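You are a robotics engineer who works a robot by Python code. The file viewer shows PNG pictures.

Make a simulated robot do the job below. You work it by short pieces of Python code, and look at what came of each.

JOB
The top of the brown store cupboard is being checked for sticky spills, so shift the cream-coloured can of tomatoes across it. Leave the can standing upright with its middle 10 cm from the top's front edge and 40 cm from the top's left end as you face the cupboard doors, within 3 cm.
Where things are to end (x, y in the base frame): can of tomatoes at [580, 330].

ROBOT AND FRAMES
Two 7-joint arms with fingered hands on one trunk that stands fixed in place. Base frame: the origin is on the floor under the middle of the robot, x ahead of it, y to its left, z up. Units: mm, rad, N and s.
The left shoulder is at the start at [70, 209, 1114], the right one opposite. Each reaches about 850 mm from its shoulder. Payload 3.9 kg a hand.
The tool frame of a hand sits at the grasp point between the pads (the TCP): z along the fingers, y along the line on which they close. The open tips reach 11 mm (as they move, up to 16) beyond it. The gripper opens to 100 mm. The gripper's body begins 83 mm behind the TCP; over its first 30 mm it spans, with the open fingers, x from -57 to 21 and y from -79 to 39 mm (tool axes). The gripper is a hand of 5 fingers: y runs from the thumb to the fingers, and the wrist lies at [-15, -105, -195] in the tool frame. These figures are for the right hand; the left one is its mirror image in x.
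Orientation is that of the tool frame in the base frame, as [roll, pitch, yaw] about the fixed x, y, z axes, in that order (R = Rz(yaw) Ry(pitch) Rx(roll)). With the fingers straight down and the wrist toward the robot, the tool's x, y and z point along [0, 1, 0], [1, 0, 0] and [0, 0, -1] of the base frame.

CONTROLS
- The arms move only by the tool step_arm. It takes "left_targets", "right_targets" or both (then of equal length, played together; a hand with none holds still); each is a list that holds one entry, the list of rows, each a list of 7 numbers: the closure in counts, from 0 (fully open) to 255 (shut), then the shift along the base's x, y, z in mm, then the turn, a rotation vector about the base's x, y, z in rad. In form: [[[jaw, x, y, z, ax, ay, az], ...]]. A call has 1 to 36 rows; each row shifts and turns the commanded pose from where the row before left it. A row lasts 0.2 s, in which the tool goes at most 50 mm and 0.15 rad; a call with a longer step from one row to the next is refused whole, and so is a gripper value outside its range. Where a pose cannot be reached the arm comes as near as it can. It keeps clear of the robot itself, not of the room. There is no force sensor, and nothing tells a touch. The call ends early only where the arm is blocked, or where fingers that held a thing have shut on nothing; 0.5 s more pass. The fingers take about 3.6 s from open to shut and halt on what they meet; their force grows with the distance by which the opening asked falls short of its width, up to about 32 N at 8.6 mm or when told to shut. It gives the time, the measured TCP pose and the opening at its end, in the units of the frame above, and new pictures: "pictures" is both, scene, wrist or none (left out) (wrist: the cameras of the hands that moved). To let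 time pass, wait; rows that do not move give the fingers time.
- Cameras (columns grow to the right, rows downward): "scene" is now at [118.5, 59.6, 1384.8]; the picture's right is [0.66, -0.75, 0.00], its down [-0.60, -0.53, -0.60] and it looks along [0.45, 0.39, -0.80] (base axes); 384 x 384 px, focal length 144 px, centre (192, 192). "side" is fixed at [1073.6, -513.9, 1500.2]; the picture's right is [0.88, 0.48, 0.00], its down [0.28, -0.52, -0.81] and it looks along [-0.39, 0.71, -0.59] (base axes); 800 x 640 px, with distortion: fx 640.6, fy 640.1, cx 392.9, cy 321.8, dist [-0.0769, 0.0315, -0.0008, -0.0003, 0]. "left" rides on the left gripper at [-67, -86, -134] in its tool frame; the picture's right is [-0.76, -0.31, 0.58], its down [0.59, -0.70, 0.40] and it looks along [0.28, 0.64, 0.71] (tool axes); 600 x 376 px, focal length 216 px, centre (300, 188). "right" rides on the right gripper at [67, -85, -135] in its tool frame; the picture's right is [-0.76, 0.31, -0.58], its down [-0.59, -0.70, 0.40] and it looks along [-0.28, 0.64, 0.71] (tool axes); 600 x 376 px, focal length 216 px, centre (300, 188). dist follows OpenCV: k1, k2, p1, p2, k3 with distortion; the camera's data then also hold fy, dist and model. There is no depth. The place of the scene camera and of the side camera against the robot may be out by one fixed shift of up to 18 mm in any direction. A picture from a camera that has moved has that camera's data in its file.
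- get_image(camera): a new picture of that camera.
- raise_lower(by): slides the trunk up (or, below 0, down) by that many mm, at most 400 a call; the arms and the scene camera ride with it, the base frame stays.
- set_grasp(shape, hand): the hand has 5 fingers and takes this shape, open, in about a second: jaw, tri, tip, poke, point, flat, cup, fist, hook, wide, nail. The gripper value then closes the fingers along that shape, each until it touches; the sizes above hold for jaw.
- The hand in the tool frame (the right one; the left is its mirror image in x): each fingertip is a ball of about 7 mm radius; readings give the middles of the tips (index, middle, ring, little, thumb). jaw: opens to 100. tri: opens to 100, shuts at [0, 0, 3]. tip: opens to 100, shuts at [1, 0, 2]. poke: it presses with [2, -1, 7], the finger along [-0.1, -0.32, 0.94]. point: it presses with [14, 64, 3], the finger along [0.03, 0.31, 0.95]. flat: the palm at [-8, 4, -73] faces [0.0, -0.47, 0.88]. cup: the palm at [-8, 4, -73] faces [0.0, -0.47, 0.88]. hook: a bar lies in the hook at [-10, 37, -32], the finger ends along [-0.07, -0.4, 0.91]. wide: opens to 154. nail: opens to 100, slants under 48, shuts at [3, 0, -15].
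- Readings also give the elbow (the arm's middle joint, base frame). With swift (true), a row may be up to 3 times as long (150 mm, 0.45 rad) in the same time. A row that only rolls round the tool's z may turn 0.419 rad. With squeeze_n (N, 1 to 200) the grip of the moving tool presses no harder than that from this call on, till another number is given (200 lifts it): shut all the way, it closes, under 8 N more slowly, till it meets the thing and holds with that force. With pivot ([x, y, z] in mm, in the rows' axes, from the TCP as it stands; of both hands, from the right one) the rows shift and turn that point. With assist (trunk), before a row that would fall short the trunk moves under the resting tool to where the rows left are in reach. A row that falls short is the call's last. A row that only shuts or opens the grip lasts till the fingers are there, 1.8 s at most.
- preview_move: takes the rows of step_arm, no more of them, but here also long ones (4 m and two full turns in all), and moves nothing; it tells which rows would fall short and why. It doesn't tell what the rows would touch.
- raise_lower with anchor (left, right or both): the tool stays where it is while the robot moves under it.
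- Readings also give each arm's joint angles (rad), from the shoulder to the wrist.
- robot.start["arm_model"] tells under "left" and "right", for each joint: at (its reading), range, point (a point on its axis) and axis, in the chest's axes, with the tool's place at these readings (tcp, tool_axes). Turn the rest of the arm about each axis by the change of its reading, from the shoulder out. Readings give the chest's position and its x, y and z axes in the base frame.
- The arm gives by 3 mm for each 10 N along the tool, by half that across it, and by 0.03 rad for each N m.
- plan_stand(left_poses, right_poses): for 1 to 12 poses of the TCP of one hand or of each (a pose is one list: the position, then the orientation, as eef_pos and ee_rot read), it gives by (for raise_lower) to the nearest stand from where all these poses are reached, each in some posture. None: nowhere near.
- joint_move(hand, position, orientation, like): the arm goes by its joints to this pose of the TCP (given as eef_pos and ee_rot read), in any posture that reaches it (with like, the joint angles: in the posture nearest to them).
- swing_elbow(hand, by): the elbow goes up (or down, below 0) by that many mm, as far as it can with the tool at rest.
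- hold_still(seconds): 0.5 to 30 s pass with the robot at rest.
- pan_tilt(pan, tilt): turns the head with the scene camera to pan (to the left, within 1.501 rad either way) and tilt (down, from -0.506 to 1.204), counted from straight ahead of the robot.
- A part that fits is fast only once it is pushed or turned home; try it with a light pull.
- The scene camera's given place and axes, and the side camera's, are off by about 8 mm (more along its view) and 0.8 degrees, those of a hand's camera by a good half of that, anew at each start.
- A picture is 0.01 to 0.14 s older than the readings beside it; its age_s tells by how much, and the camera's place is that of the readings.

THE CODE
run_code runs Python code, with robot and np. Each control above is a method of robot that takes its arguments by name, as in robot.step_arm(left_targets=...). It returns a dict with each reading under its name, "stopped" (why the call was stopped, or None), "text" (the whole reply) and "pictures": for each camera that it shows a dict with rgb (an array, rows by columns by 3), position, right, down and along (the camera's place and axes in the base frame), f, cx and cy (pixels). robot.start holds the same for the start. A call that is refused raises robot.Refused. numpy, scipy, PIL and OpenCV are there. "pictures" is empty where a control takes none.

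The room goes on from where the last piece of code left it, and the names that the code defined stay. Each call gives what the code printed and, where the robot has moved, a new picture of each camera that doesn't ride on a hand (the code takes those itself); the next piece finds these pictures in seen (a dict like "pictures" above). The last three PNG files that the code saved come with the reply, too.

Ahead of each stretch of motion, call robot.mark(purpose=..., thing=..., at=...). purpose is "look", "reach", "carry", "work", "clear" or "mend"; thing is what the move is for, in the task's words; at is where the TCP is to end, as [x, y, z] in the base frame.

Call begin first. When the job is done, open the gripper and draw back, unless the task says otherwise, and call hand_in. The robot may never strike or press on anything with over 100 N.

Request:
begin()

```text
The code runs in /workdir/runs/start0.
time_s: 0.0
left_eef_pos: [367.2, 472.9, 1145.4]
left_ee_rot: [-3.141, 0.0, 2.042]
left_width: 99.6
left_shape: jaw
left_fingertips: [[-6.3, 54.7, 0.4], [11.2, 57.5, 3.8], [28.9, 58.2, -0.5], [42.2, 53.8, -21.6], [0.4, -58.2, 3.1]]
left_joint angles: [2.532, 1.789, 1.48, 2.047, -0.845, -2.461, 1.522]
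left_elbow: [50.5, 495.5, 1086.4]
right_eef_pos: [599.7, 0.2, 1052.6]
right_ee_rot: [3.141, 0.0, 2.043]
right_width: 100.3
right_shape: jaw
right_fingertips: [[5.8, 54.9, 0.0], [-11.1, 56.7, 4.2], [-27.9, 57.4, -0.3], [-42.5, 53.9, -21.0], [0.4, -57.6, 2.7]]
right_joint angles: [2.702, -0.056, 0.363, 1.574, 0.12, -0.576, 0.01]
right_elbow: [218.5, -182.1, 1360.1]
trunk travel left (down, up): [-755.0, 85.0]
chest position: [-0.3, 1.5, 1113.7]
chest axes: [[1.0, 0.0, 0.0], [0.0, 1.0, 0.0], [0.0, 0.0, 1.0]]
head pan, tilt: [0.717, 0.93]
at 0 s; pictures: scene, side
```

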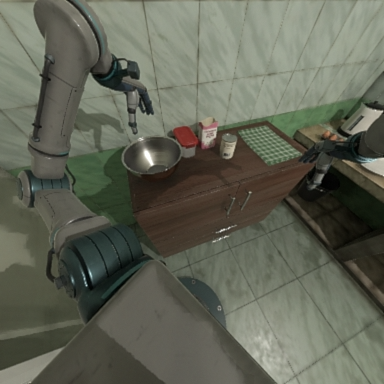

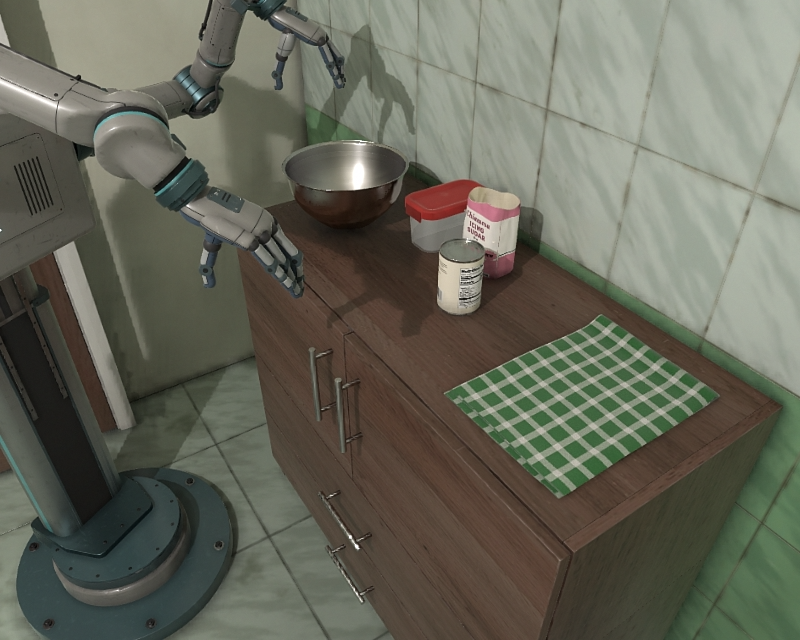

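```python
import cv2, json
from PIL import Image
print({k:v for k,v in robot.start.items() if k not in('pictures','text')})
P={}
for c in ['scene','side','left','right']:
    r=robot.get_image(camera=c)
    P[c]=r['pictures'][c]
    print(c,{k:v for k,v in P[c].items() if k!='rgb'})
def save(p,name,s=1,box=None):
    im=Image.fromarray(p['rgb'].astype(np.uint8))
    if box: im=im.crop(box)
    im=im.resize((int(im.width*s),int(im.height*s)),Image.BICUBIC); im.save(name)
save(P['scene'],'scene.png',5,(110,90,330,270))
save(P['left'],'left.png',2)
save(P['right'],'right.png',2)
```

```text
{'stopped': None, 'time_s': 0.0, 'left_eef_pos': [367.2, 472.9, 1145.4], 'left_ee_rot': [-3.141, 0.0, 2.042], 'left_width': 99.6, 'left_shape': 'jaw', 'left_fingertips': [[-6.3, 54.7, 0.4], [11.2, 57.5, 3.8], [28.9, 58.2, -0.5], [42.2, 53.8, -21.6], [0.4, -58.2, 3.1]], 'left_joint angles': [2.532, 1.789, 1.48, 2.047, -0.845, -2.461, 1.522], 'left_elbow': [50.5, 495.5, 1086.4], 'right_eef_pos': [599.7, 0.2, 1052.6], 'right_ee_rot': [3.141, 0.0, 2.043], 'right_width': 100.3, 'right_shape': 'jaw', 'right_fingertips': [[5.8, 54.9, 0.0], [-11.1, 56.7, 4.2], [-27.9, 57.4, -0.3], [-42.5, 53.9, -21.0], [0.4, -57.6, 2.7]], 'right_joint angles': [2.702, -0.056, 0.363, 1.574, 0.12, -0.576, 0.01], 'right_elbow': [218.5, -182.1, 1360.1], 'trunk travel left (down, up)': [-755.0, 85.0], 'chest position': [-0.3, 1.5, 1113.7], 'chest axes': [[1.0, 0.0, 0.0], [0.0, 1.0, 0.0], [0.0, 0.0, 1.0]], 'head pan, tilt': [0.717, 0.93], 'arm_model': {'left': {'at': [2.53247, 1.78931, 1.47952, 2.04692, -0.84561, -2.46004, 1.52263], 'range': [[-1.15192, 2.96706], [-0.40143, 2.56563], [-2.56563, 2.56563], [0.03491, 2.51327], [-2.86234, 2.86234], [-2.86234, 2.86234], [-3.00197, 3.00197]], 'point': [[70.0, 139.5, 0.0],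 [70.0, 208.7, 0.0], [59.3, 293.1, -15.4], [53.0, 496.4, -29.1], [124.9, 497.6, 56.5], [266.4, 439.0, 226.9], [295.9, 454.1, 183.0]], 'axis': [[0.0, -1.0, 0.0], [-0.8201, 0.0, 0.5722], [0.124, -0.9762, 0.1778], [0.7658, -0.0198, -0.6428], [-0.6177, 0.2555, -0.7437], [-0.8648, -0.4872, -0.1217], [-0.5366, -0.2736, 0.7983]], 'slides': [False, False, False, False, False, False, False], 'tcp': [367.0, 473.5, 32.0], 'tool_axes': [[-0.4539, 0.8911, 0.0003], [0.8911, 0.4539, 0.0006], [0.0004, 0.0006, -1.0]]}, 'right': {'at': [2.70229, -0.05515, 0.3625, 1.57411, 0.12113, -0.57509, 0.01117], 'range': [[-1.15192, 2.96706], [-0.40143, 2.56563], [-2.56563, 2.56563], [0.03491, 2.51327], [-2.86234, 2.86234], [-2.86234, 2.86234], [-3.00197, 3.00197]], 'point': [[70.0, -139.5, 0.0], [70.0, -208.8, 0.0], [106.7, -204.0, 78.1], [217.2, -182.4, 248.0], [320.1, -142.5, 229.7], [511.7, -61.5, 133.9], [541.2, -46.5, 90.0]], 'axis': [[0.0, -1.0, 0.0], [0.9051, 0.0, -0.4253], [0.4246, 0.0551, 0.9037], [-0.3428, 0.9336, 0.1041], [0.8365, 0.3539, -0.4183], [0.6684, -0.6314, -0.3932], [0.5364, 0.2729, -0.7986]], 'slides': [False, False, False, False, False, False, False], 'tcp': [598.7, -0.4, -61.0], 'tool_axes': [[-0.4541, 0.8909, -0.0005], [0.8909, 0.4541, 0.0], [0.0003, -0.0004, -1.0]]}}}
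scene {'position': array([ 118.5,   59.6, 1384.8]), 'right': array([ 0.6568, -0.7541,  0.    ]), 'down': array([-0.6049, -0.5269, -0.5971]), 'along': array([ 0.4503,  0.3922, -0.8022]), 'f': 143.6, 'cx': 192.0, 'cy': 192.0, 'age_s': 0.034}
side {'position': array([1073.6, -513.9, 1500.2]), 'right': array([0.8768, 0.4808, 0.    ]), 'down': array([ 0.2837, -0.5173, -0.8074]), 'along': array([-0.3882,  0.7079, -0.59  ]), 'f': 640.6, 'cx': 392.9, 'cy': 321.8, 'fy': 640.1, 'dist': array([-0.0769,  0.0315, -0.0008, -0.0003,  0.    ]), 'model': 'radial', 'age_s': 0.072}
left {'position': array([ 322.3,  376.6, 1279.9]), 'right': array([ 0.0692, -0.8138, -0.577 ]), 'down': array([-0.8934,  0.2068, -0.3988]), 'along': array([ 0.4438,  0.5431, -0.7128]), 'f': 215.9, 'cx': 300.0, 'cy': 188.0, 'age_s': 0.035}
right {'position': array([ 492.2,   20.2, 1187.3]), 'right': array([ 0.6175, -0.5356,  0.576 ]), 'down': array([-0.3598, -0.8436, -0.3987]), 'along': array([ 0.6994,  0.0389, -0.7137]), 'f': 215.9, 'cx': 300.0, 'cy': 188.0, 'age_s': 0.042}
at 0 s; pictures: scene.png, left.png, right.png
```

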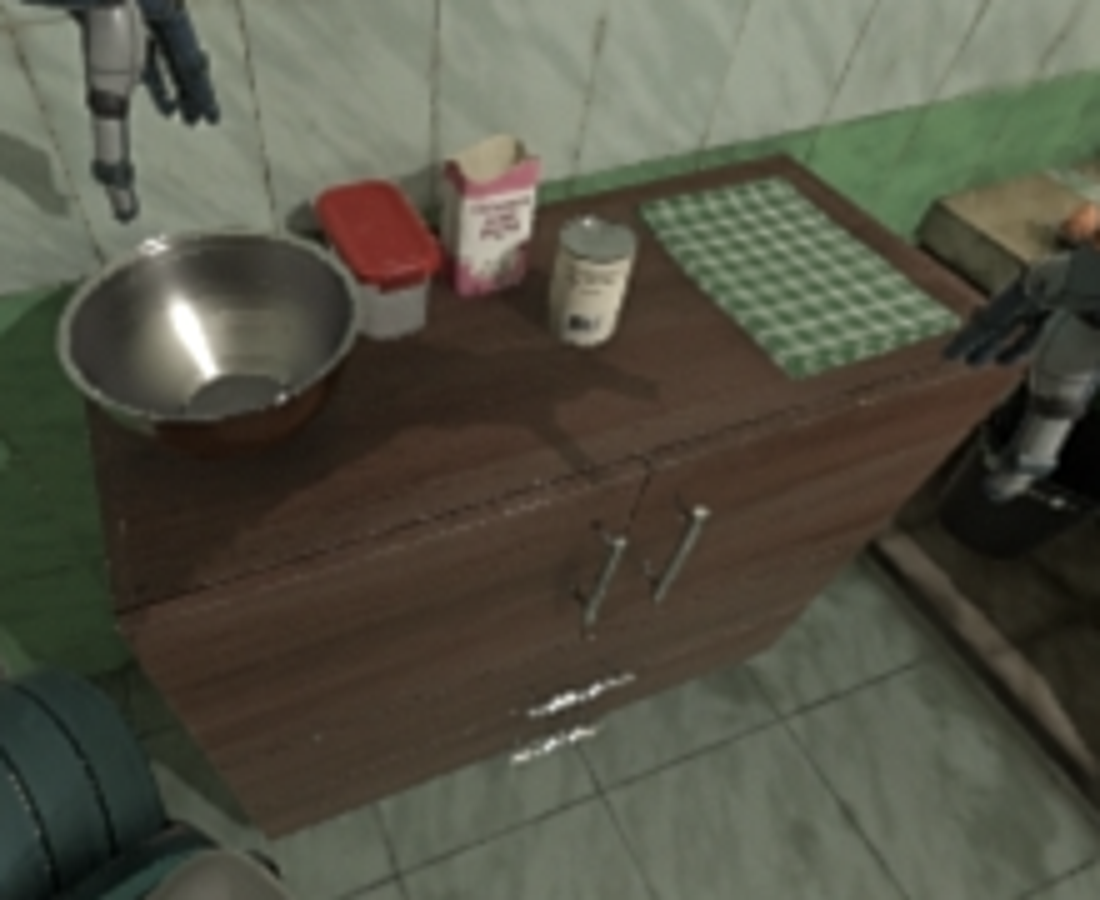

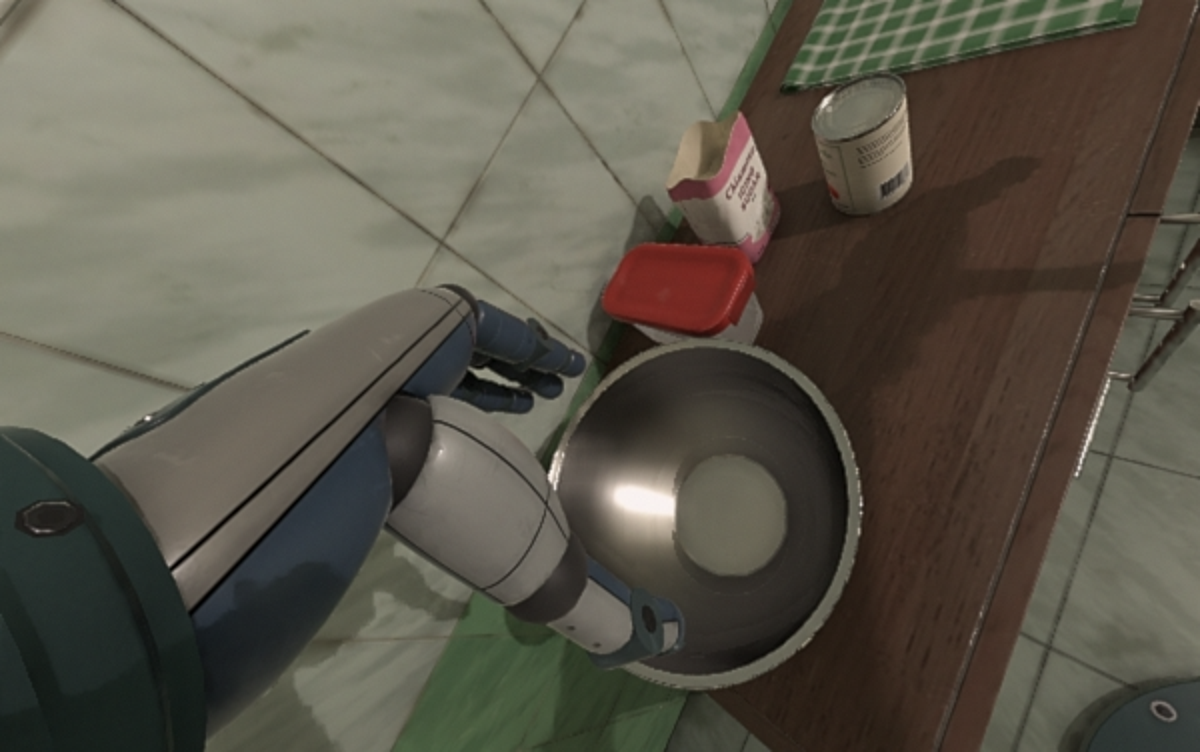

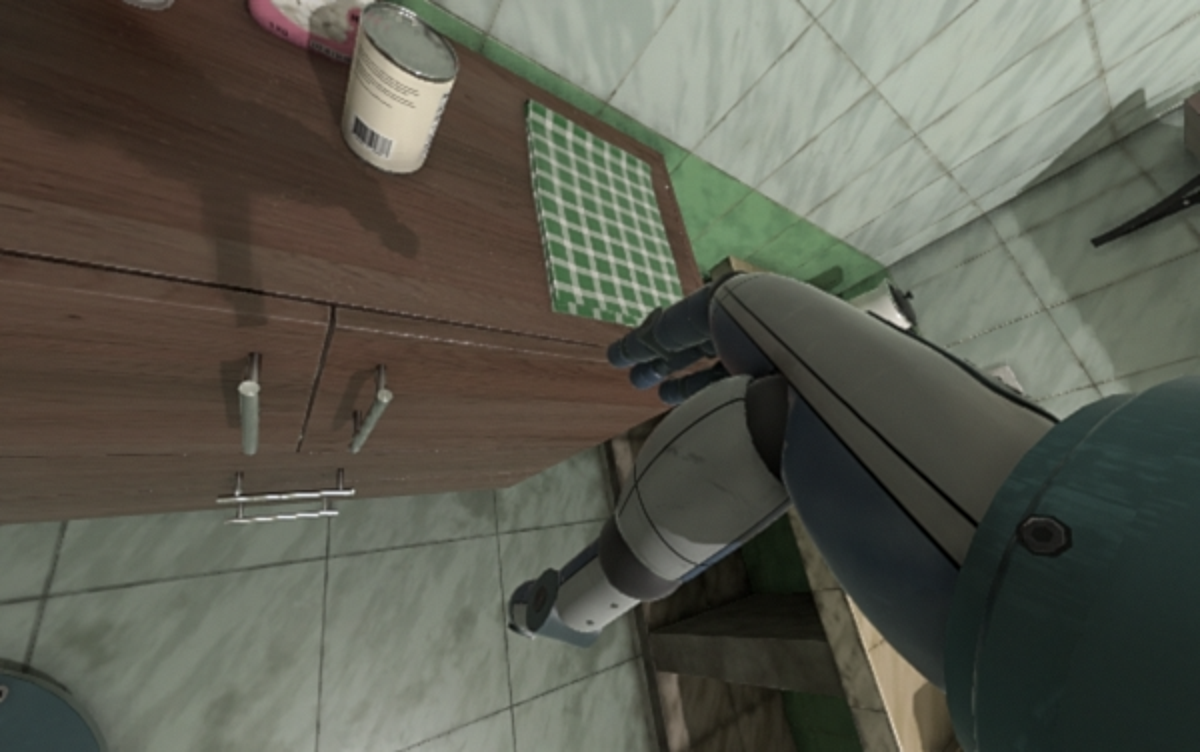

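```python
save(P['side'],'a.png',6,(390,170,550,330))
save(P['left'],'b.png',7,(320,0,480,140))
save(P['right'],'c.png',7,(120,0,290,130))
```

```text
at 0 s; pictures: a.png, b.png, c.png
```

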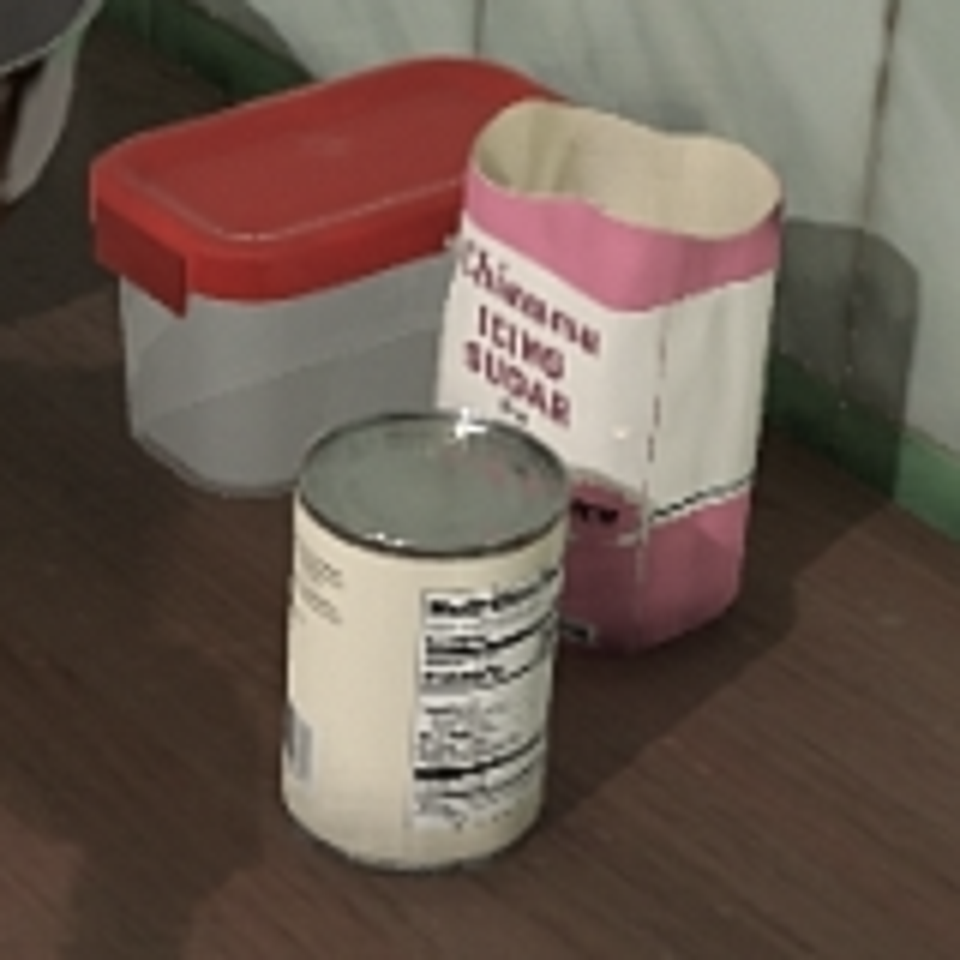

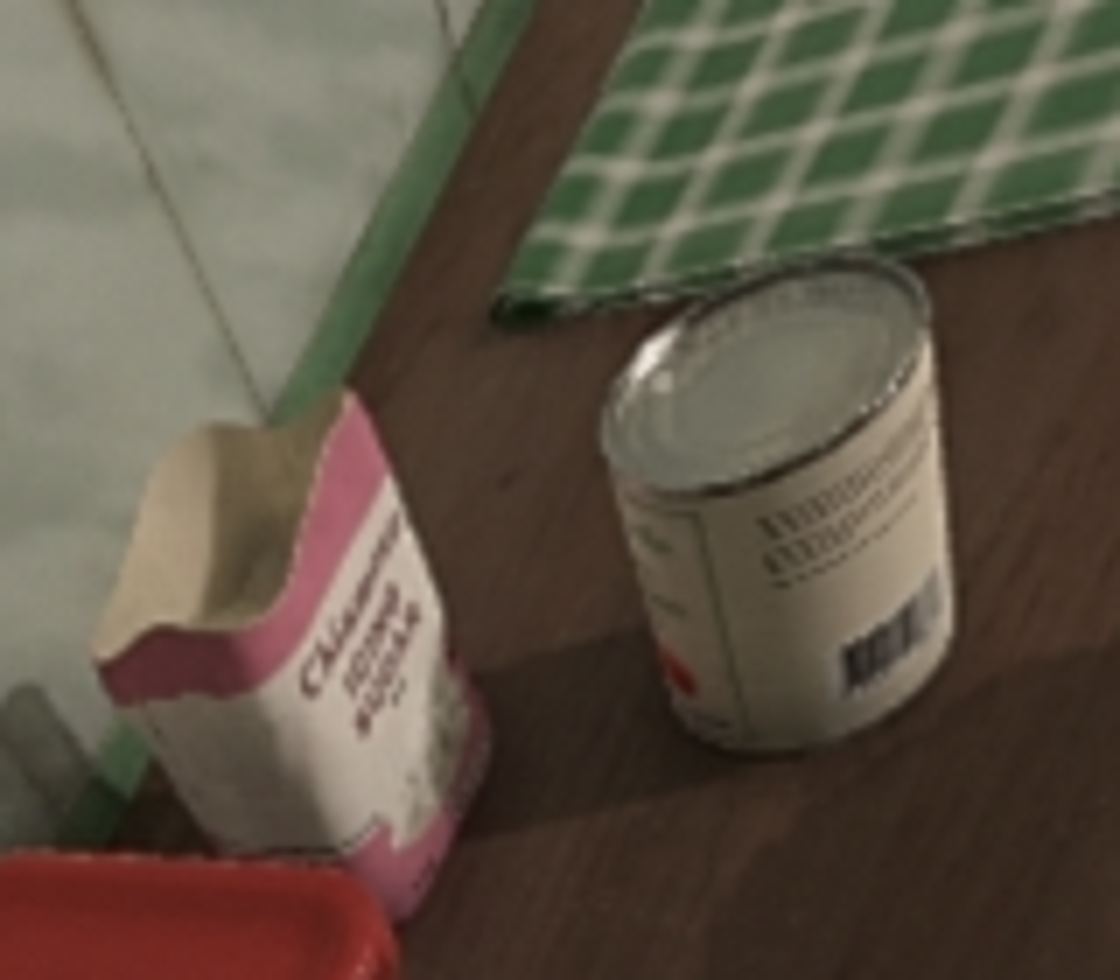

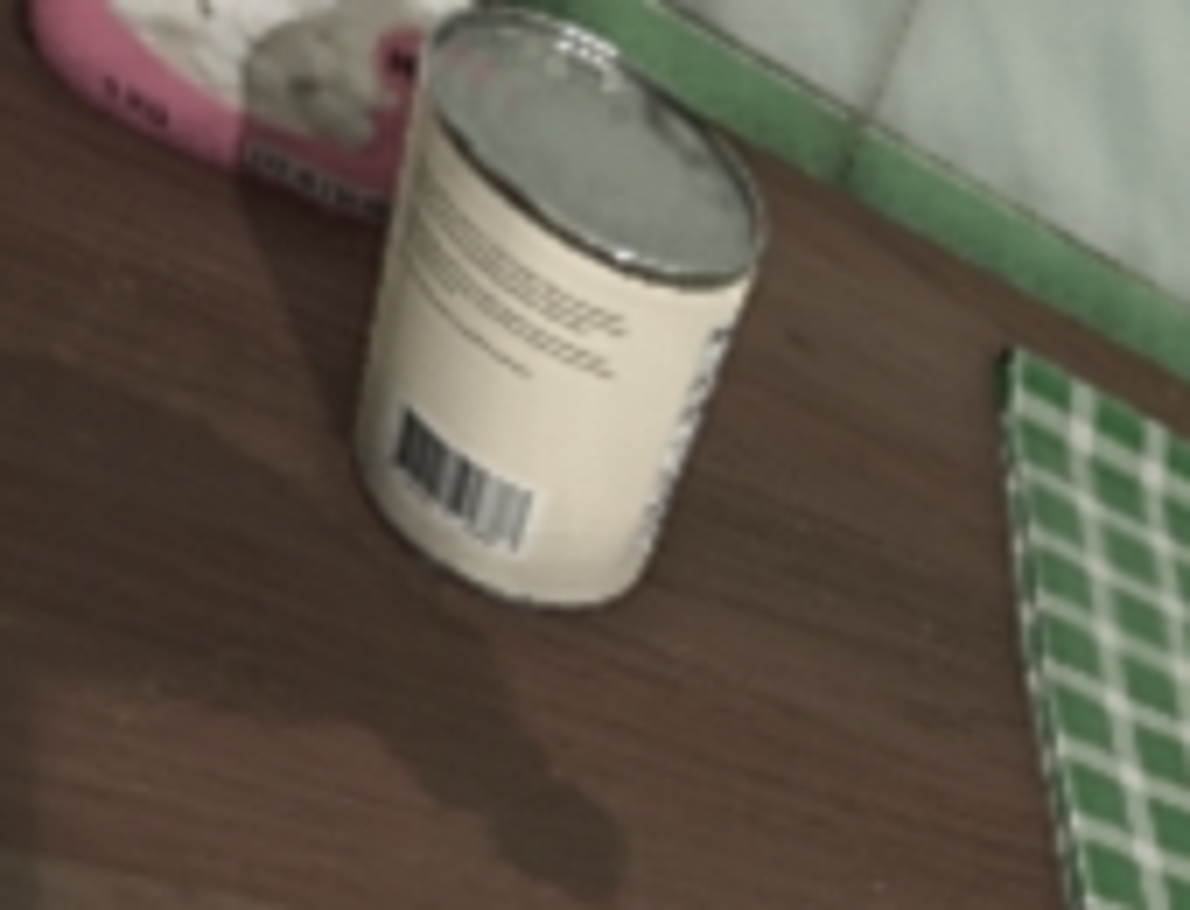

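```python
from scipy.optimize import least_squares
from scipy.spatial.transform import Rotation as Rot
def ray(p,u,v):
    fy=p.get('fy',p['f'])
    if 'dist' in p:
        K=np.array([[p['f'],0,p['cx']],[0,fy,p['cy']],[0,0,1]])
        x,y=cv2.undistortPoints(np.array([[[u,v]]],float),K,np.array(p['dist'],float))[0,0]
    else: x,y=(u-p['cx'])/p['f'],(v-p['cy'])/fy
    d=x*np.array(p['right'])+y*np.array(p['down'])+np.array(p['along'])
    return np.array(p['position'],float),d/np.linalg.norm(d)
def proj(p,X):
    X=np.atleast_2d(X)-p['position']
    c=np.stack([X@p['right'],X@p['down'],X@p['along']],1)
    x,y=c[:,0]/c[:,2],c[:,1]/c[:,2]
    if 'dist' in p:
        k1,k2,p1,p2,k3=p['dist']; r2=x*x+y*y; k=1+k1*r2+k2*r2**2+k3*r2**3
        x,y=x*k+2*p1*x*y+p2*(r2+2*x*x), y*k+p1*(r2+2*y*y)+2*p2*x*y
    return np.stack([p['cx']+p['f']*x,p['cy']+p.get('fy',p['f'])*y],1)
def tri(obs,PP=None):
    PP=PP or P
    A=np.zeros((3,3));b=np.zeros(3);rs=[]
    for c,(u,v) in obs.items():
        o,d=ray(PP[c],u,v);M=np.eye(3)-np.outer(d,d);A+=M;b+=M@o;rs.append((o,M))
    X=np.linalg.solve(A,b)
    return X.round(1),[round(float(np.linalg.norm(M@(X-o))),1) for o,M in rs]
def onz(p,u,v,z):
    o,d=ray(p,u,v);return (o+d*(z-o[2])/d[2]).round(1)
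top={'side':(390+433/6,170+483/6),'left':(320+768/7,378/7),'right':(120+597/7,148/7),'scene':(110+598/5,90+241/5)}
print('can top',tri(top),tri({k:top[k] for k in('left','right')}))
pts={'cloth BL':{'side':(601,316),'left':(320+497/7,300/7),'right':(120+1012/7,348/7),'scene':(110+642/5,90+206/5)},
'cloth FL':{'side':(445,394),'left':(1137/2,22/2),'right':(555/2,310/2),'scene':(110+795/5,90+377/5)},
'door gap':{'side':(353,332),'left':(1129/2,214/2),'right':(334/2,305/2),'scene':(110+646/5,90+457/5)},
'BR':{'side':(781,406),'right':(662/2,154/2),'scene':(110+783/5,90+154/5)}}
for k,o in pts.items(): print(k,tri(o), tri({c:o[c] for c in('left','right')}) if 'left' in o else '')
```

```text
can top (array([732.4, 344.7, 965.2]), [8.7, 5.2, 8.0, 1.6]) (array([741. , 346.9, 954.2]), [1.0, 1.0])
cloth BL (array([965. , 407.4, 874.6]), [7.3, 7.8, 6.7, 5.6]) (array([980.6, 414. , 859.7]), [1.4, 1.4])
cloth FL (array([808.4, 127.1, 860.4]), [4.2, 6.2, 4.3, 3.6]) (array([818.8, 126.2, 847.8]), [1.5, 1.5])
door gap (array([613.1, 191.9, 857.5]), [6.4, 7.5, 5.8, 4.7]) (array([620.8, 193.9, 843. ]), [1.2, 1.2])
BR (array([1250.4,  331.6,  860.6]), [6.9, 6.0, 0.9])
at 0 s; pictures: none, as the robot has not moved
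```

```python
from PIL import ImageDraw
S=robot.start
def tips(r,h):
    R=Rot.from_euler('xyz',r[h+'_ee_rot']).as_matrix()
    return np.array(r[h+'_eef_pos'])+np.array(r[h+'_fingertips'])@R.T
def overlay(p,name,s,box,pts=(),lines=(),ret=False):
    im=Image.fromarray(p['rgb'].astype(np.uint8)).crop(box);im=im.resize((int(im.width*s),int(im.height*s)),Image.BICUBIC)
    d=ImageDraw.Draw(im)
    f=lambda X:(proj(p,X)-box[:2])*s
    for X in pts:
        u,v=f(X)[0]; d.ellipse((u-3,v-3,u+3,v+3),outline='yellow')
    for L in lines:
        d.line([tuple(q) for q in f(np.array(L))],fill='cyan',width=1)
    if ret: return im
    im.save(name)
def mont(ims,name):
    W=sum(i.width for i in ims);H=max(i.height for i in ims);m=Image.new('RGB',(W,H));x=0
    for i in ims: m.paste(i,(x,0));x+=i.width
    m.save(name)
T=np.vstack([tips(S,'left'),tips(S,'right')])
mont([overlay(P['side'],'',6,(255,10,365,110),T,ret=True),overlay(P['side'],'',6,(190,210,320,310),T,ret=True)],'a.png')
mont([overlay(P['scene'],'',10,(110,80,170,145),T,ret=True),overlay(P['scene'],'',10,(290,135,355,200),T,ret=True)],'b.png')
mont([overlay(P['left'],'',4,(220,140,380,350),T[:5],ret=True),overlay(P['right'],'',4,(220,140,380,350),T[5:],ret=True)],'c.png')
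```

```text
at 0 s; pictures: a.png, b.png, c.png
```

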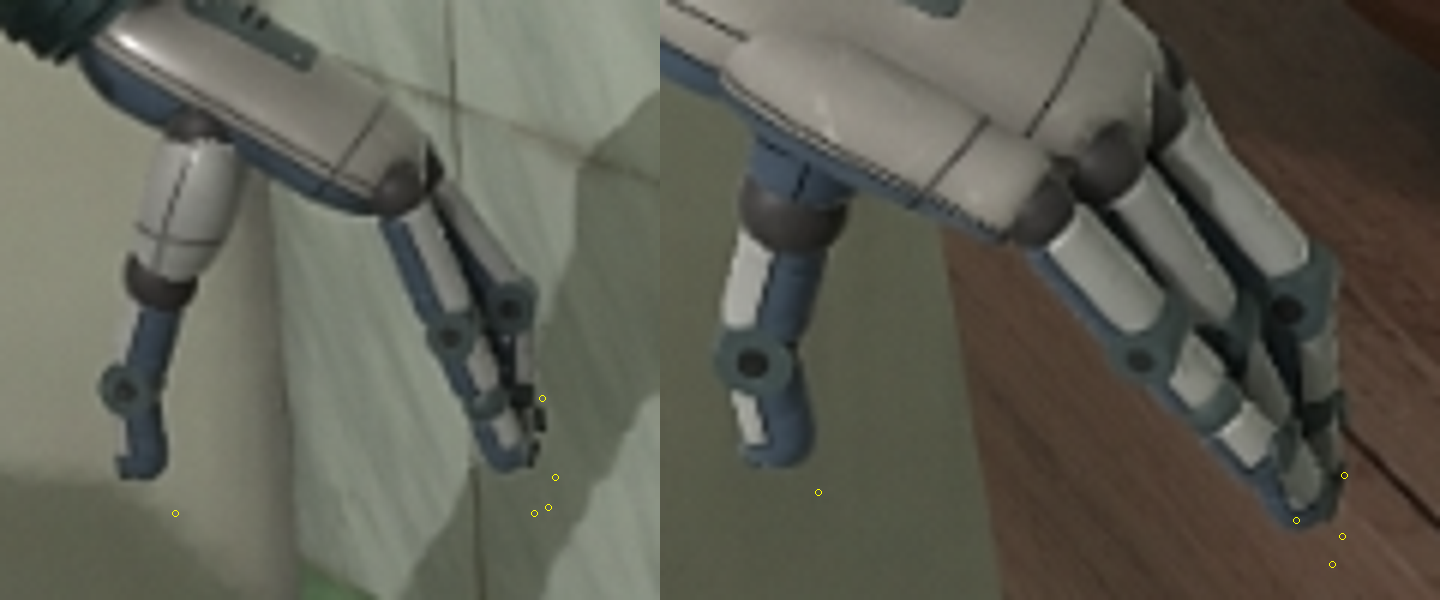

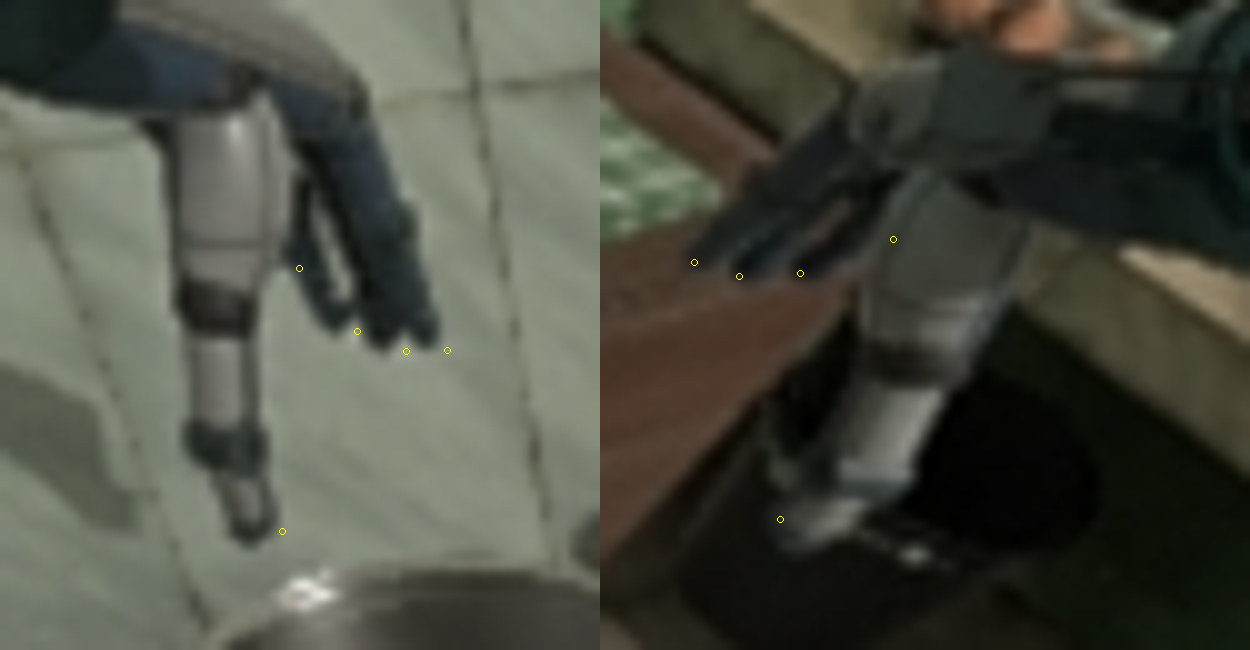

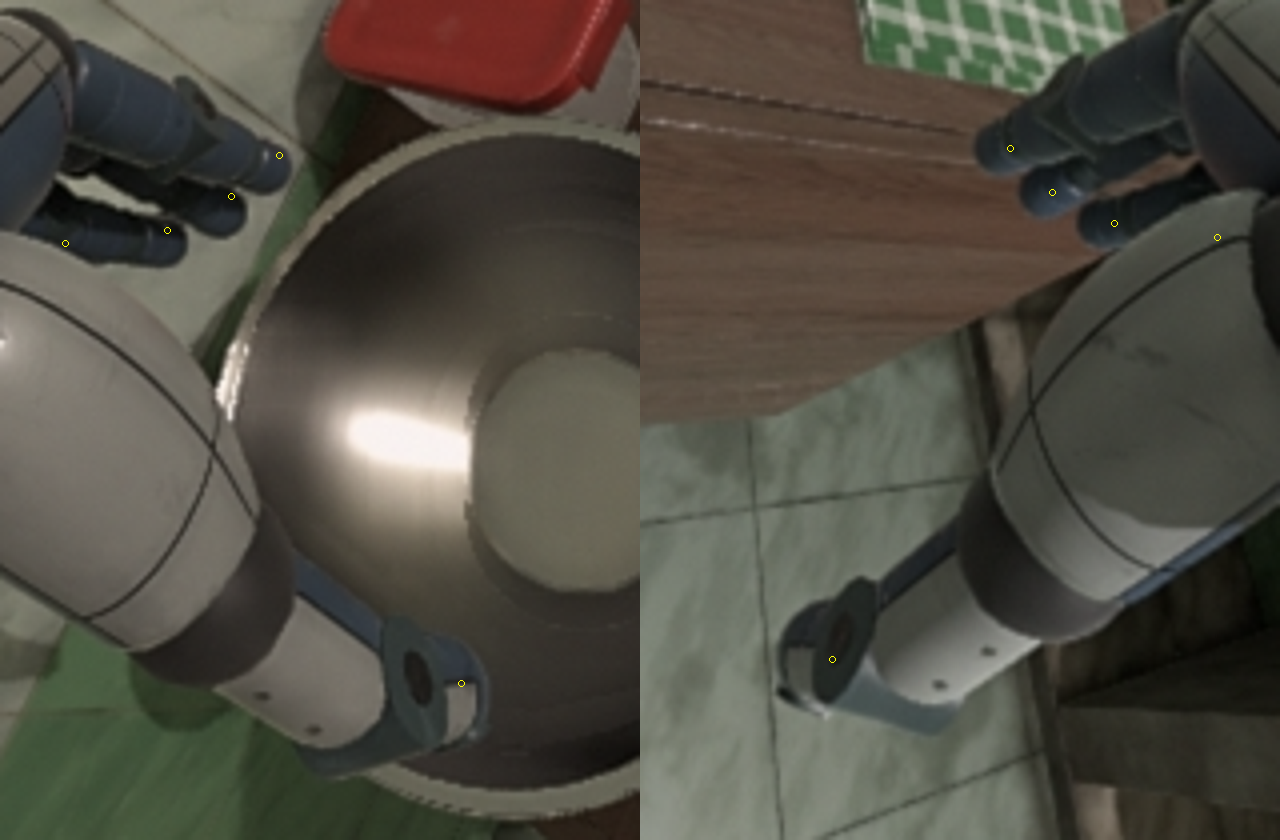

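```python
save(P['side'],'a.png',3,(420,290,800,570))
save(P['side'],'b.png',4,(220,130,440,470))
mont([overlay(P['right'],'',4,(100,30,360,240),ret=True),overlay(P['left'],'',4,(520,0,600,210),ret=True)],'c.png')
```

```text
at 0 s; pictures: a.png, b.png, c.png
```

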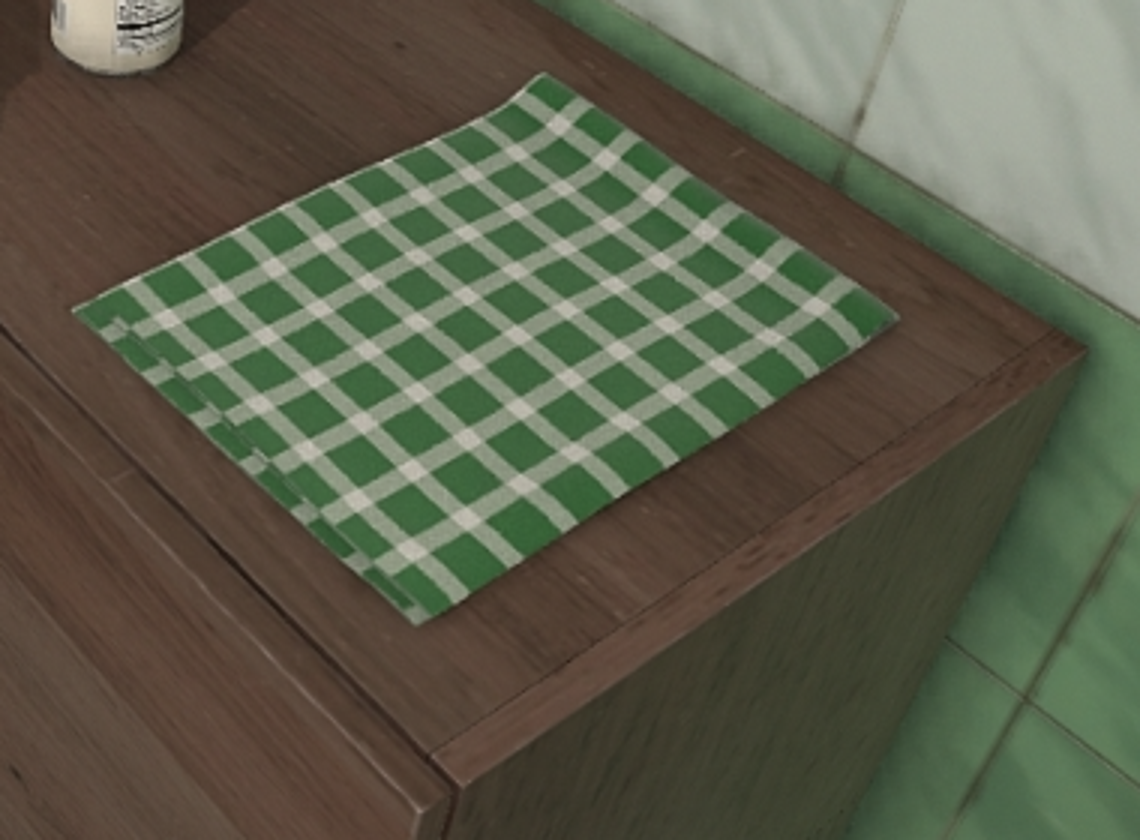

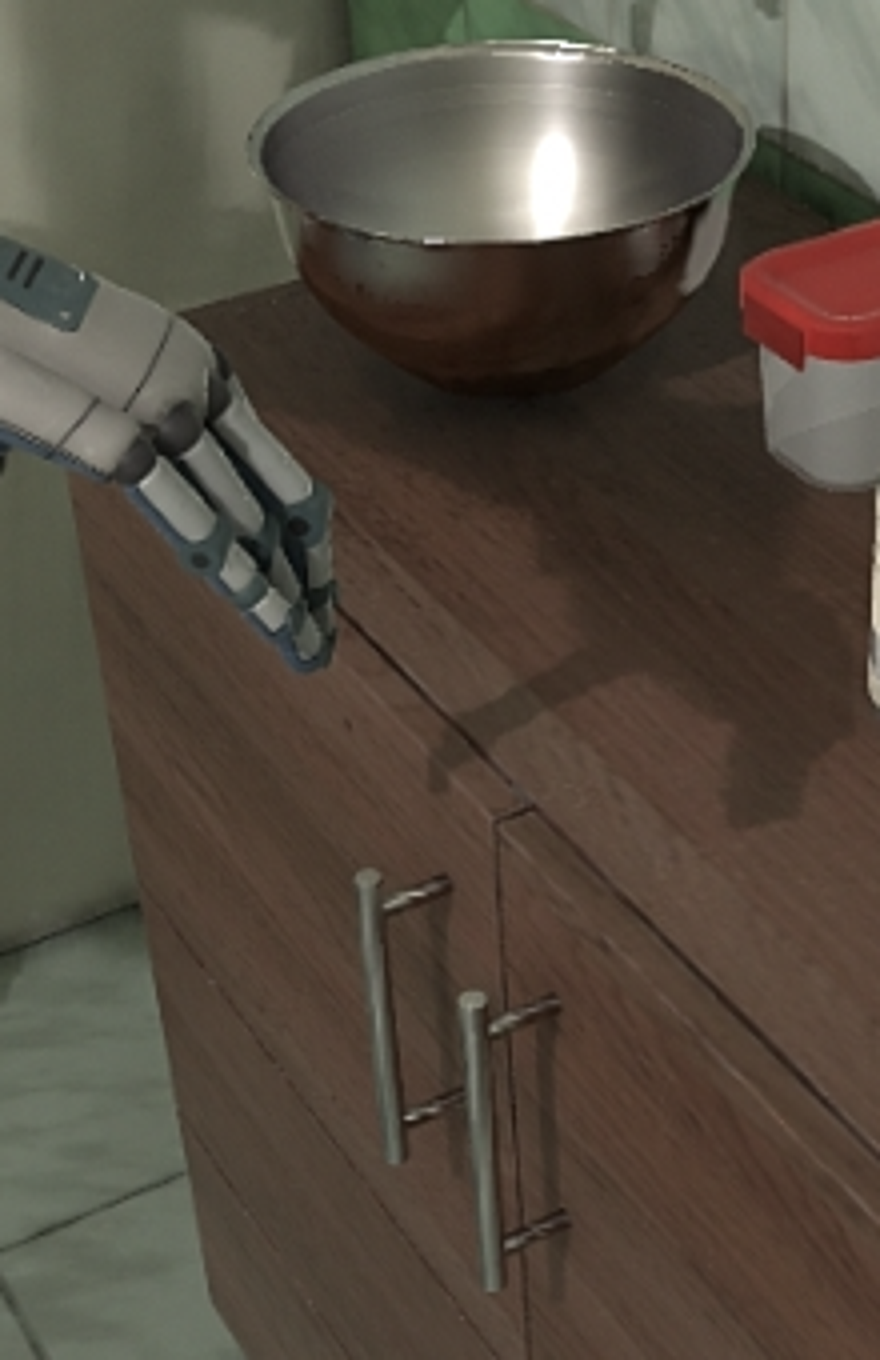

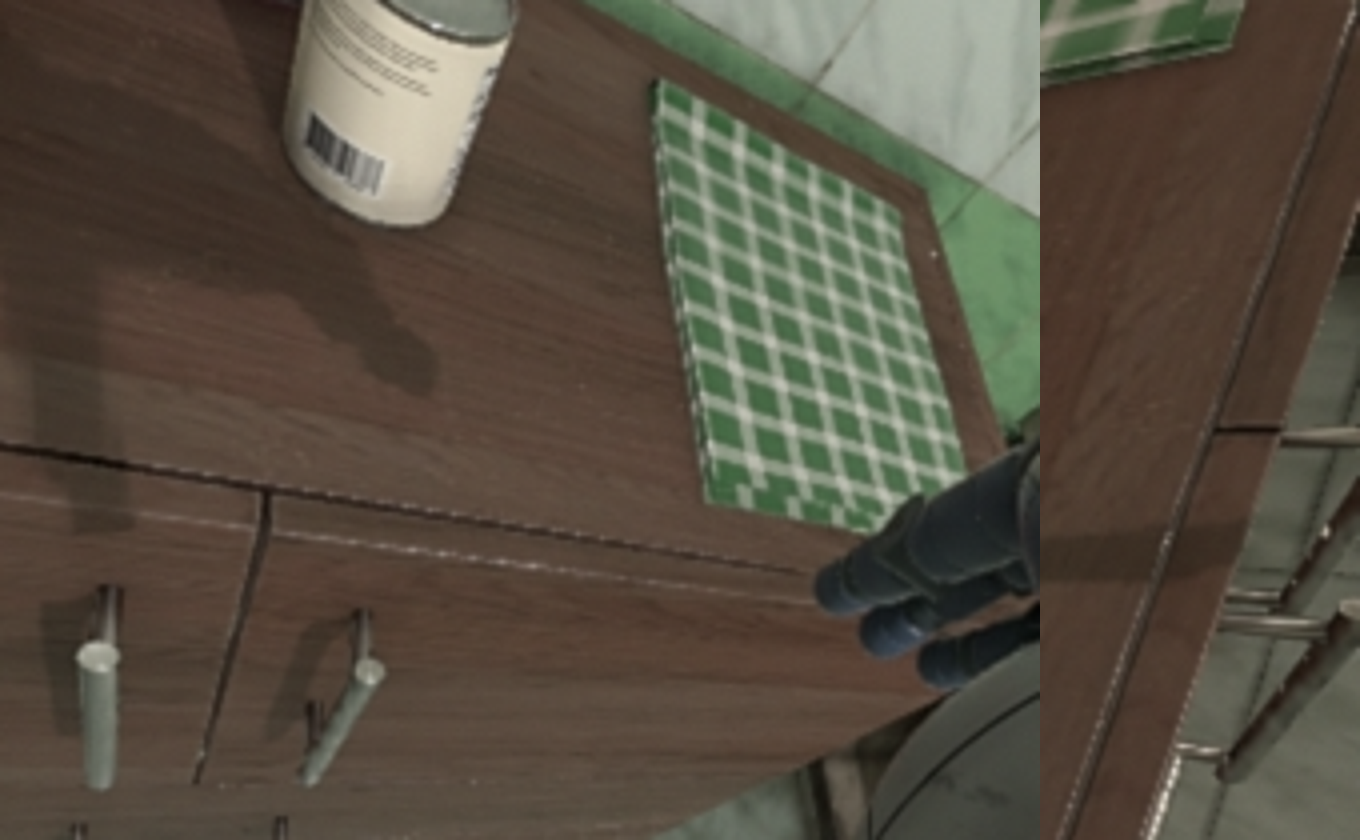

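```python
sa=lambda u,v:(420+u/3,290+v/3); sb=lambda u,v:(220+u/4,130+v/4); rc=lambda u,v:(100+u/4,30+v/4); lc=lambda u,v:(520+(u-1040)/4,v/4); sc=lambda u,v:(110+u/5,90+v/5)
L={'top':top,
'clBL':{'side':sa(544,73),'left':(320+497/7,297/7),'right':(120+1012/7,348/7),'scene':sc(642,206)},
'cl11':{'side':sa(560,124),'left':(320+588/7,238/7),'right':(120+1082/7,432/7)},
'clFL':{'side':sa(72,311),'left':lc(1230,42),'right':rc(710,500),'scene':sc(795,377)},
'clBR':{'side':sa(899,317),'right':rc(901,212),'scene':sc(783,175)},
'clFR':{'side':sa(418,624),'scene':sc(963,323)},
'gap':{'side':sb(534,808),'left':lc(1213,430),'right':rc(268,488),'scene':sc(646,457)},
'BR':{'side':sa(1088,348),'right':rc(924,188),'scene':sc(785,154)},
'h1':{'side':sb(368,877),'right':rc(98,656),'scene':sc(620,541),'left':lc(1355,608)},
'h2':{'side':sb(472,998),'right':rc(370,671),'scene':sc(701,513)},
'h1b':{'side':sb(396,1157),'right':rc(100,780),'scene':sc(590,622),'left':lc(1232,775)},
'h2b':{'side':sb(492,1284),'right':rc(311,779),'scene':sc(659,599)},
'knot':{'side':sa(399,45),'left':(320+506/7,483/7),'right':(120+800/7,337/7)},
}
known=[('side',T[4],(255+146/6,10+460/6),1),('side',T[0],(255+507/6,10+452/6),1),('side',T[9],(190+(785-660)/6,210+440/6),1),
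('scene',T[4],(110+250/10,80+522/10),.7),('scene',T[0],(110+425/10,80+333/10),.7),('scene',T[1],(110+382/10,80+335/10),.7),('scene',T[2],(110+338/10,80+318/10),.7),
('scene',T[5],(290+107/10,135+255/10),.7),('scene',T[6],(290+152/10,135+270/10),.7),('scene',T[7],(290+210/10,135+267/10),.7),('scene',T[9],(290+200/10,135+528/10),1),
('left',T[0],(220+267/4,140+168/4),1.2),('left',T[1],(220+221/4,140+211/4),1.2),('left',T[2],(220+163/4,140+243/4),1.2),
('right',T[5],(220+360/4,140+149/4),1.2),('right',T[6],(220+404/4,140+194/4),1.2),('right',T[7],(220+462/4,140+225/4),1.2)]
cams=['scene','side','left','right']
def adj(p,dt,dr):
    q=dict(p);R=Rot.from_rotvec(dr).as_matrix()
    q['position']=p['position']+dt
    for k in('right','down','along'): q[k]=R@p[k]
    return q
def mk(x):
    return {c:adj(P[c],x[6*i:6*i+3]+(x[24:27] if i<2 else 0),x[6*i+3:6*i+6]) for i,c in enumerate(cams)}
names=list(L)
def res(x):
    Q=mk(x);r=[]
    for i,c in enumerate(cams):
        r+=list(x[6*i:6*i+3]/(6 if i<2 else 3))+list(x[6*i+3:6*i+6]/np.radians(.6 if i<2 else .35))
    r+=list(x[24:27]/9)
    for j,n in enumerate(names):
        for c,uv in L[n].items(): r+=list((proj(Q[c],x[27+3*j:30+3*j])[0]-uv)/0.6)
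    for c,X,uv,s in known: r+=list((proj(Q[c],X)[0]-uv)/s)
    return np.array(r)
x0=np.r_[np.zeros(27),np.concatenate([tri(L[n])[0] for n in names])]
sol=least_squares(res,x0,loss='soft_l1',x_scale='jac');Q=mk(sol.x)
cov=np.linalg.inv(sol.jac.T@sol.jac)
print(sol.cost,np.abs(res(sol.x)).max())
for i,c in enumerate(cams): print(c,sol.x[6*i:6*i+3].round(1),np.degrees(sol.x[6*i+3:6*i+6]).round(2))
print(sol.x[24:27])
for j,n in enumerate(names): print(n,sol.x[27+3*j:30+3*j].round(1),np.sqrt(np.diag(cov)[27+3*j:30+3*j]).round(1))
```

```text
13.613390750614661 1.301995759730327
scene [ 3.1 -0.6 -1.9] [ 0.04 -0.02 -0.13]
side [-0.9  1.9 -0.6] [-0.56 -0.08 -0.14]
left [ 1.1 -3.1  2.2] [-0.31 -0.18 -0.13]
right [-0.5 -1.   3.6] [-0.05  0.07 -0.03]
[ 4.82362296  2.87438795 -6.82445785]
top [739.1 342.3 960.3] [1.7 1.6 1.7]
clBL [971.2 405.4 870.5] [2.4 2.3 2.6]
cl11 [989.1 372.4 863.9] [2.5 2.2 2.6]
clFL [815.2 122.8 856.4] [1.9 1.4 2.1]
clBR [1172.5  297.1  864.5] [3.3 3.  3.2]
clFR [1018.9   18.5  857.6] [2.7 2.6 3.4]
gap [619.4 190.7 851. ] [1.4 1.2 1.8]
BR [1259.6  330.8  853.8] [3.8 3.4 3.6]
h1 [552.  165.4 805.4] [1.4 1.3 2.1]
h2 [632.3 119.4 807.9] [1.5 1.3 2.1]
h1b [551.6 163.1 640.4] [1.8 1.7 3. ]
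h2b [633.6 116.7 642.6] [1.9 1.8 3. ]
knot [886.8 417.  854.2] [2.2 2.1 2.5]
at 0 s; pictures: none, as the robot has not moved
```

```python
ZT=852
print('FR',onz(Q['side'],*sa(458,785),ZT),'FR door',onz(Q['side'],*sa(420,810),ZT),'FL scene',onz(Q['scene'],*sc(117,612),ZT))
print('left end',onz(Q['side'],*sb(180,312),ZT),onz(Q['side'],*sb(300,281),ZT),onz(Q['left'],770/2,750/2,ZT),onz(Q['left'],708/2,690/2,ZT),onz(Q['scene'],*sc(88,410),ZT))
print('front',onz(Q['left'],940/2,750/2,ZT),onz(Q['left'],1198/2,5/2,ZT),onz(Q['right'],0,250/2,ZT))
def circ(c,r,z,n=60):
    a=np.linspace(0,2*np.pi,n);return np.stack([c[0]+r*np.cos(a),c[1]+r*np.sin(a),np.full(n,z)],1)
C=np.array([739.1,342.3]);r=37.5
ln=[circ(C,r,960.3),circ(C,r,ZT),circ([580,330],r,ZT)]
mont([overlay(Q['side'],'',6,(425,230,500,325),lines=ln,ret=True),overlay(Q['left'],'',6,(395,25,470,120),lines=ln,ret=True),overlay(Q['right'],'',6,(160,0,240,95),lines=ln,ret=True)],'a.png')
overlay(Q['side'],'b.png',2,(200,100,800,560),lines=ln)
# neighbours
print('sugar top corner R', tri({'side':(390+655/6,170+232/6),'left':(320+348/7,392/7),'scene':sc(540,158)},Q))
print('sugar foot', onz(Q['side'],390+635/6,170+655/6,ZT),onz(Q['side'],390+738/6,170+605/6,ZT),onz(Q['scene'],*sc(460,295),ZT),onz(Q['scene'],*sc(520,282),ZT))
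print('box foot',onz(Q['side'],390+235/6,170+497/6,ZT),onz(Q['side'],390+133/6,170+435/6,ZT))
print('box lid',tri({'side':(390+335/6,170+150/6),'left':(678/2,285/2),'scene':sc(378,230)},Q))
print('bowl',tri({'side':sb(502,138),'left':(706/2,508/2),'scene':sc(208,322)},Q))
```

```text
FR [1054.8  -43.5  852. ] FR door [1045.1  -60.7  852. ] FL scene [184.4 431.6 852. ]
left end [212.3 481.2 852. ] [248.7 544.  852. ] [224.  505.5 852. ] [254.7 554.4 852. ] [302.9 648.1 852. ]
front [246.5 394.4 852. ] [808.4  87.9 852. ] [478.4 268.3 852. ]
sugar top corner R (array([ 764.1,  438.3, 1000.2]), [0.3, 1.5, 1.6])
sugar foot [767.9 450.3 852. ] [785.8 492.8 852. ] [697.2 479.5 852. ] [763.6 441.  852. ]
box foot [618.2 477.3 852. ] [570.3 497.7 852. ]
box lid (array([620.5, 534.1, 949.7]), [3.4, 3.4, 0.4])
bowl (array([392.7, 516. , 972.7]), [13.1, 16.3, 7.0])
at 0 s; pictures: a.png, b.png
```

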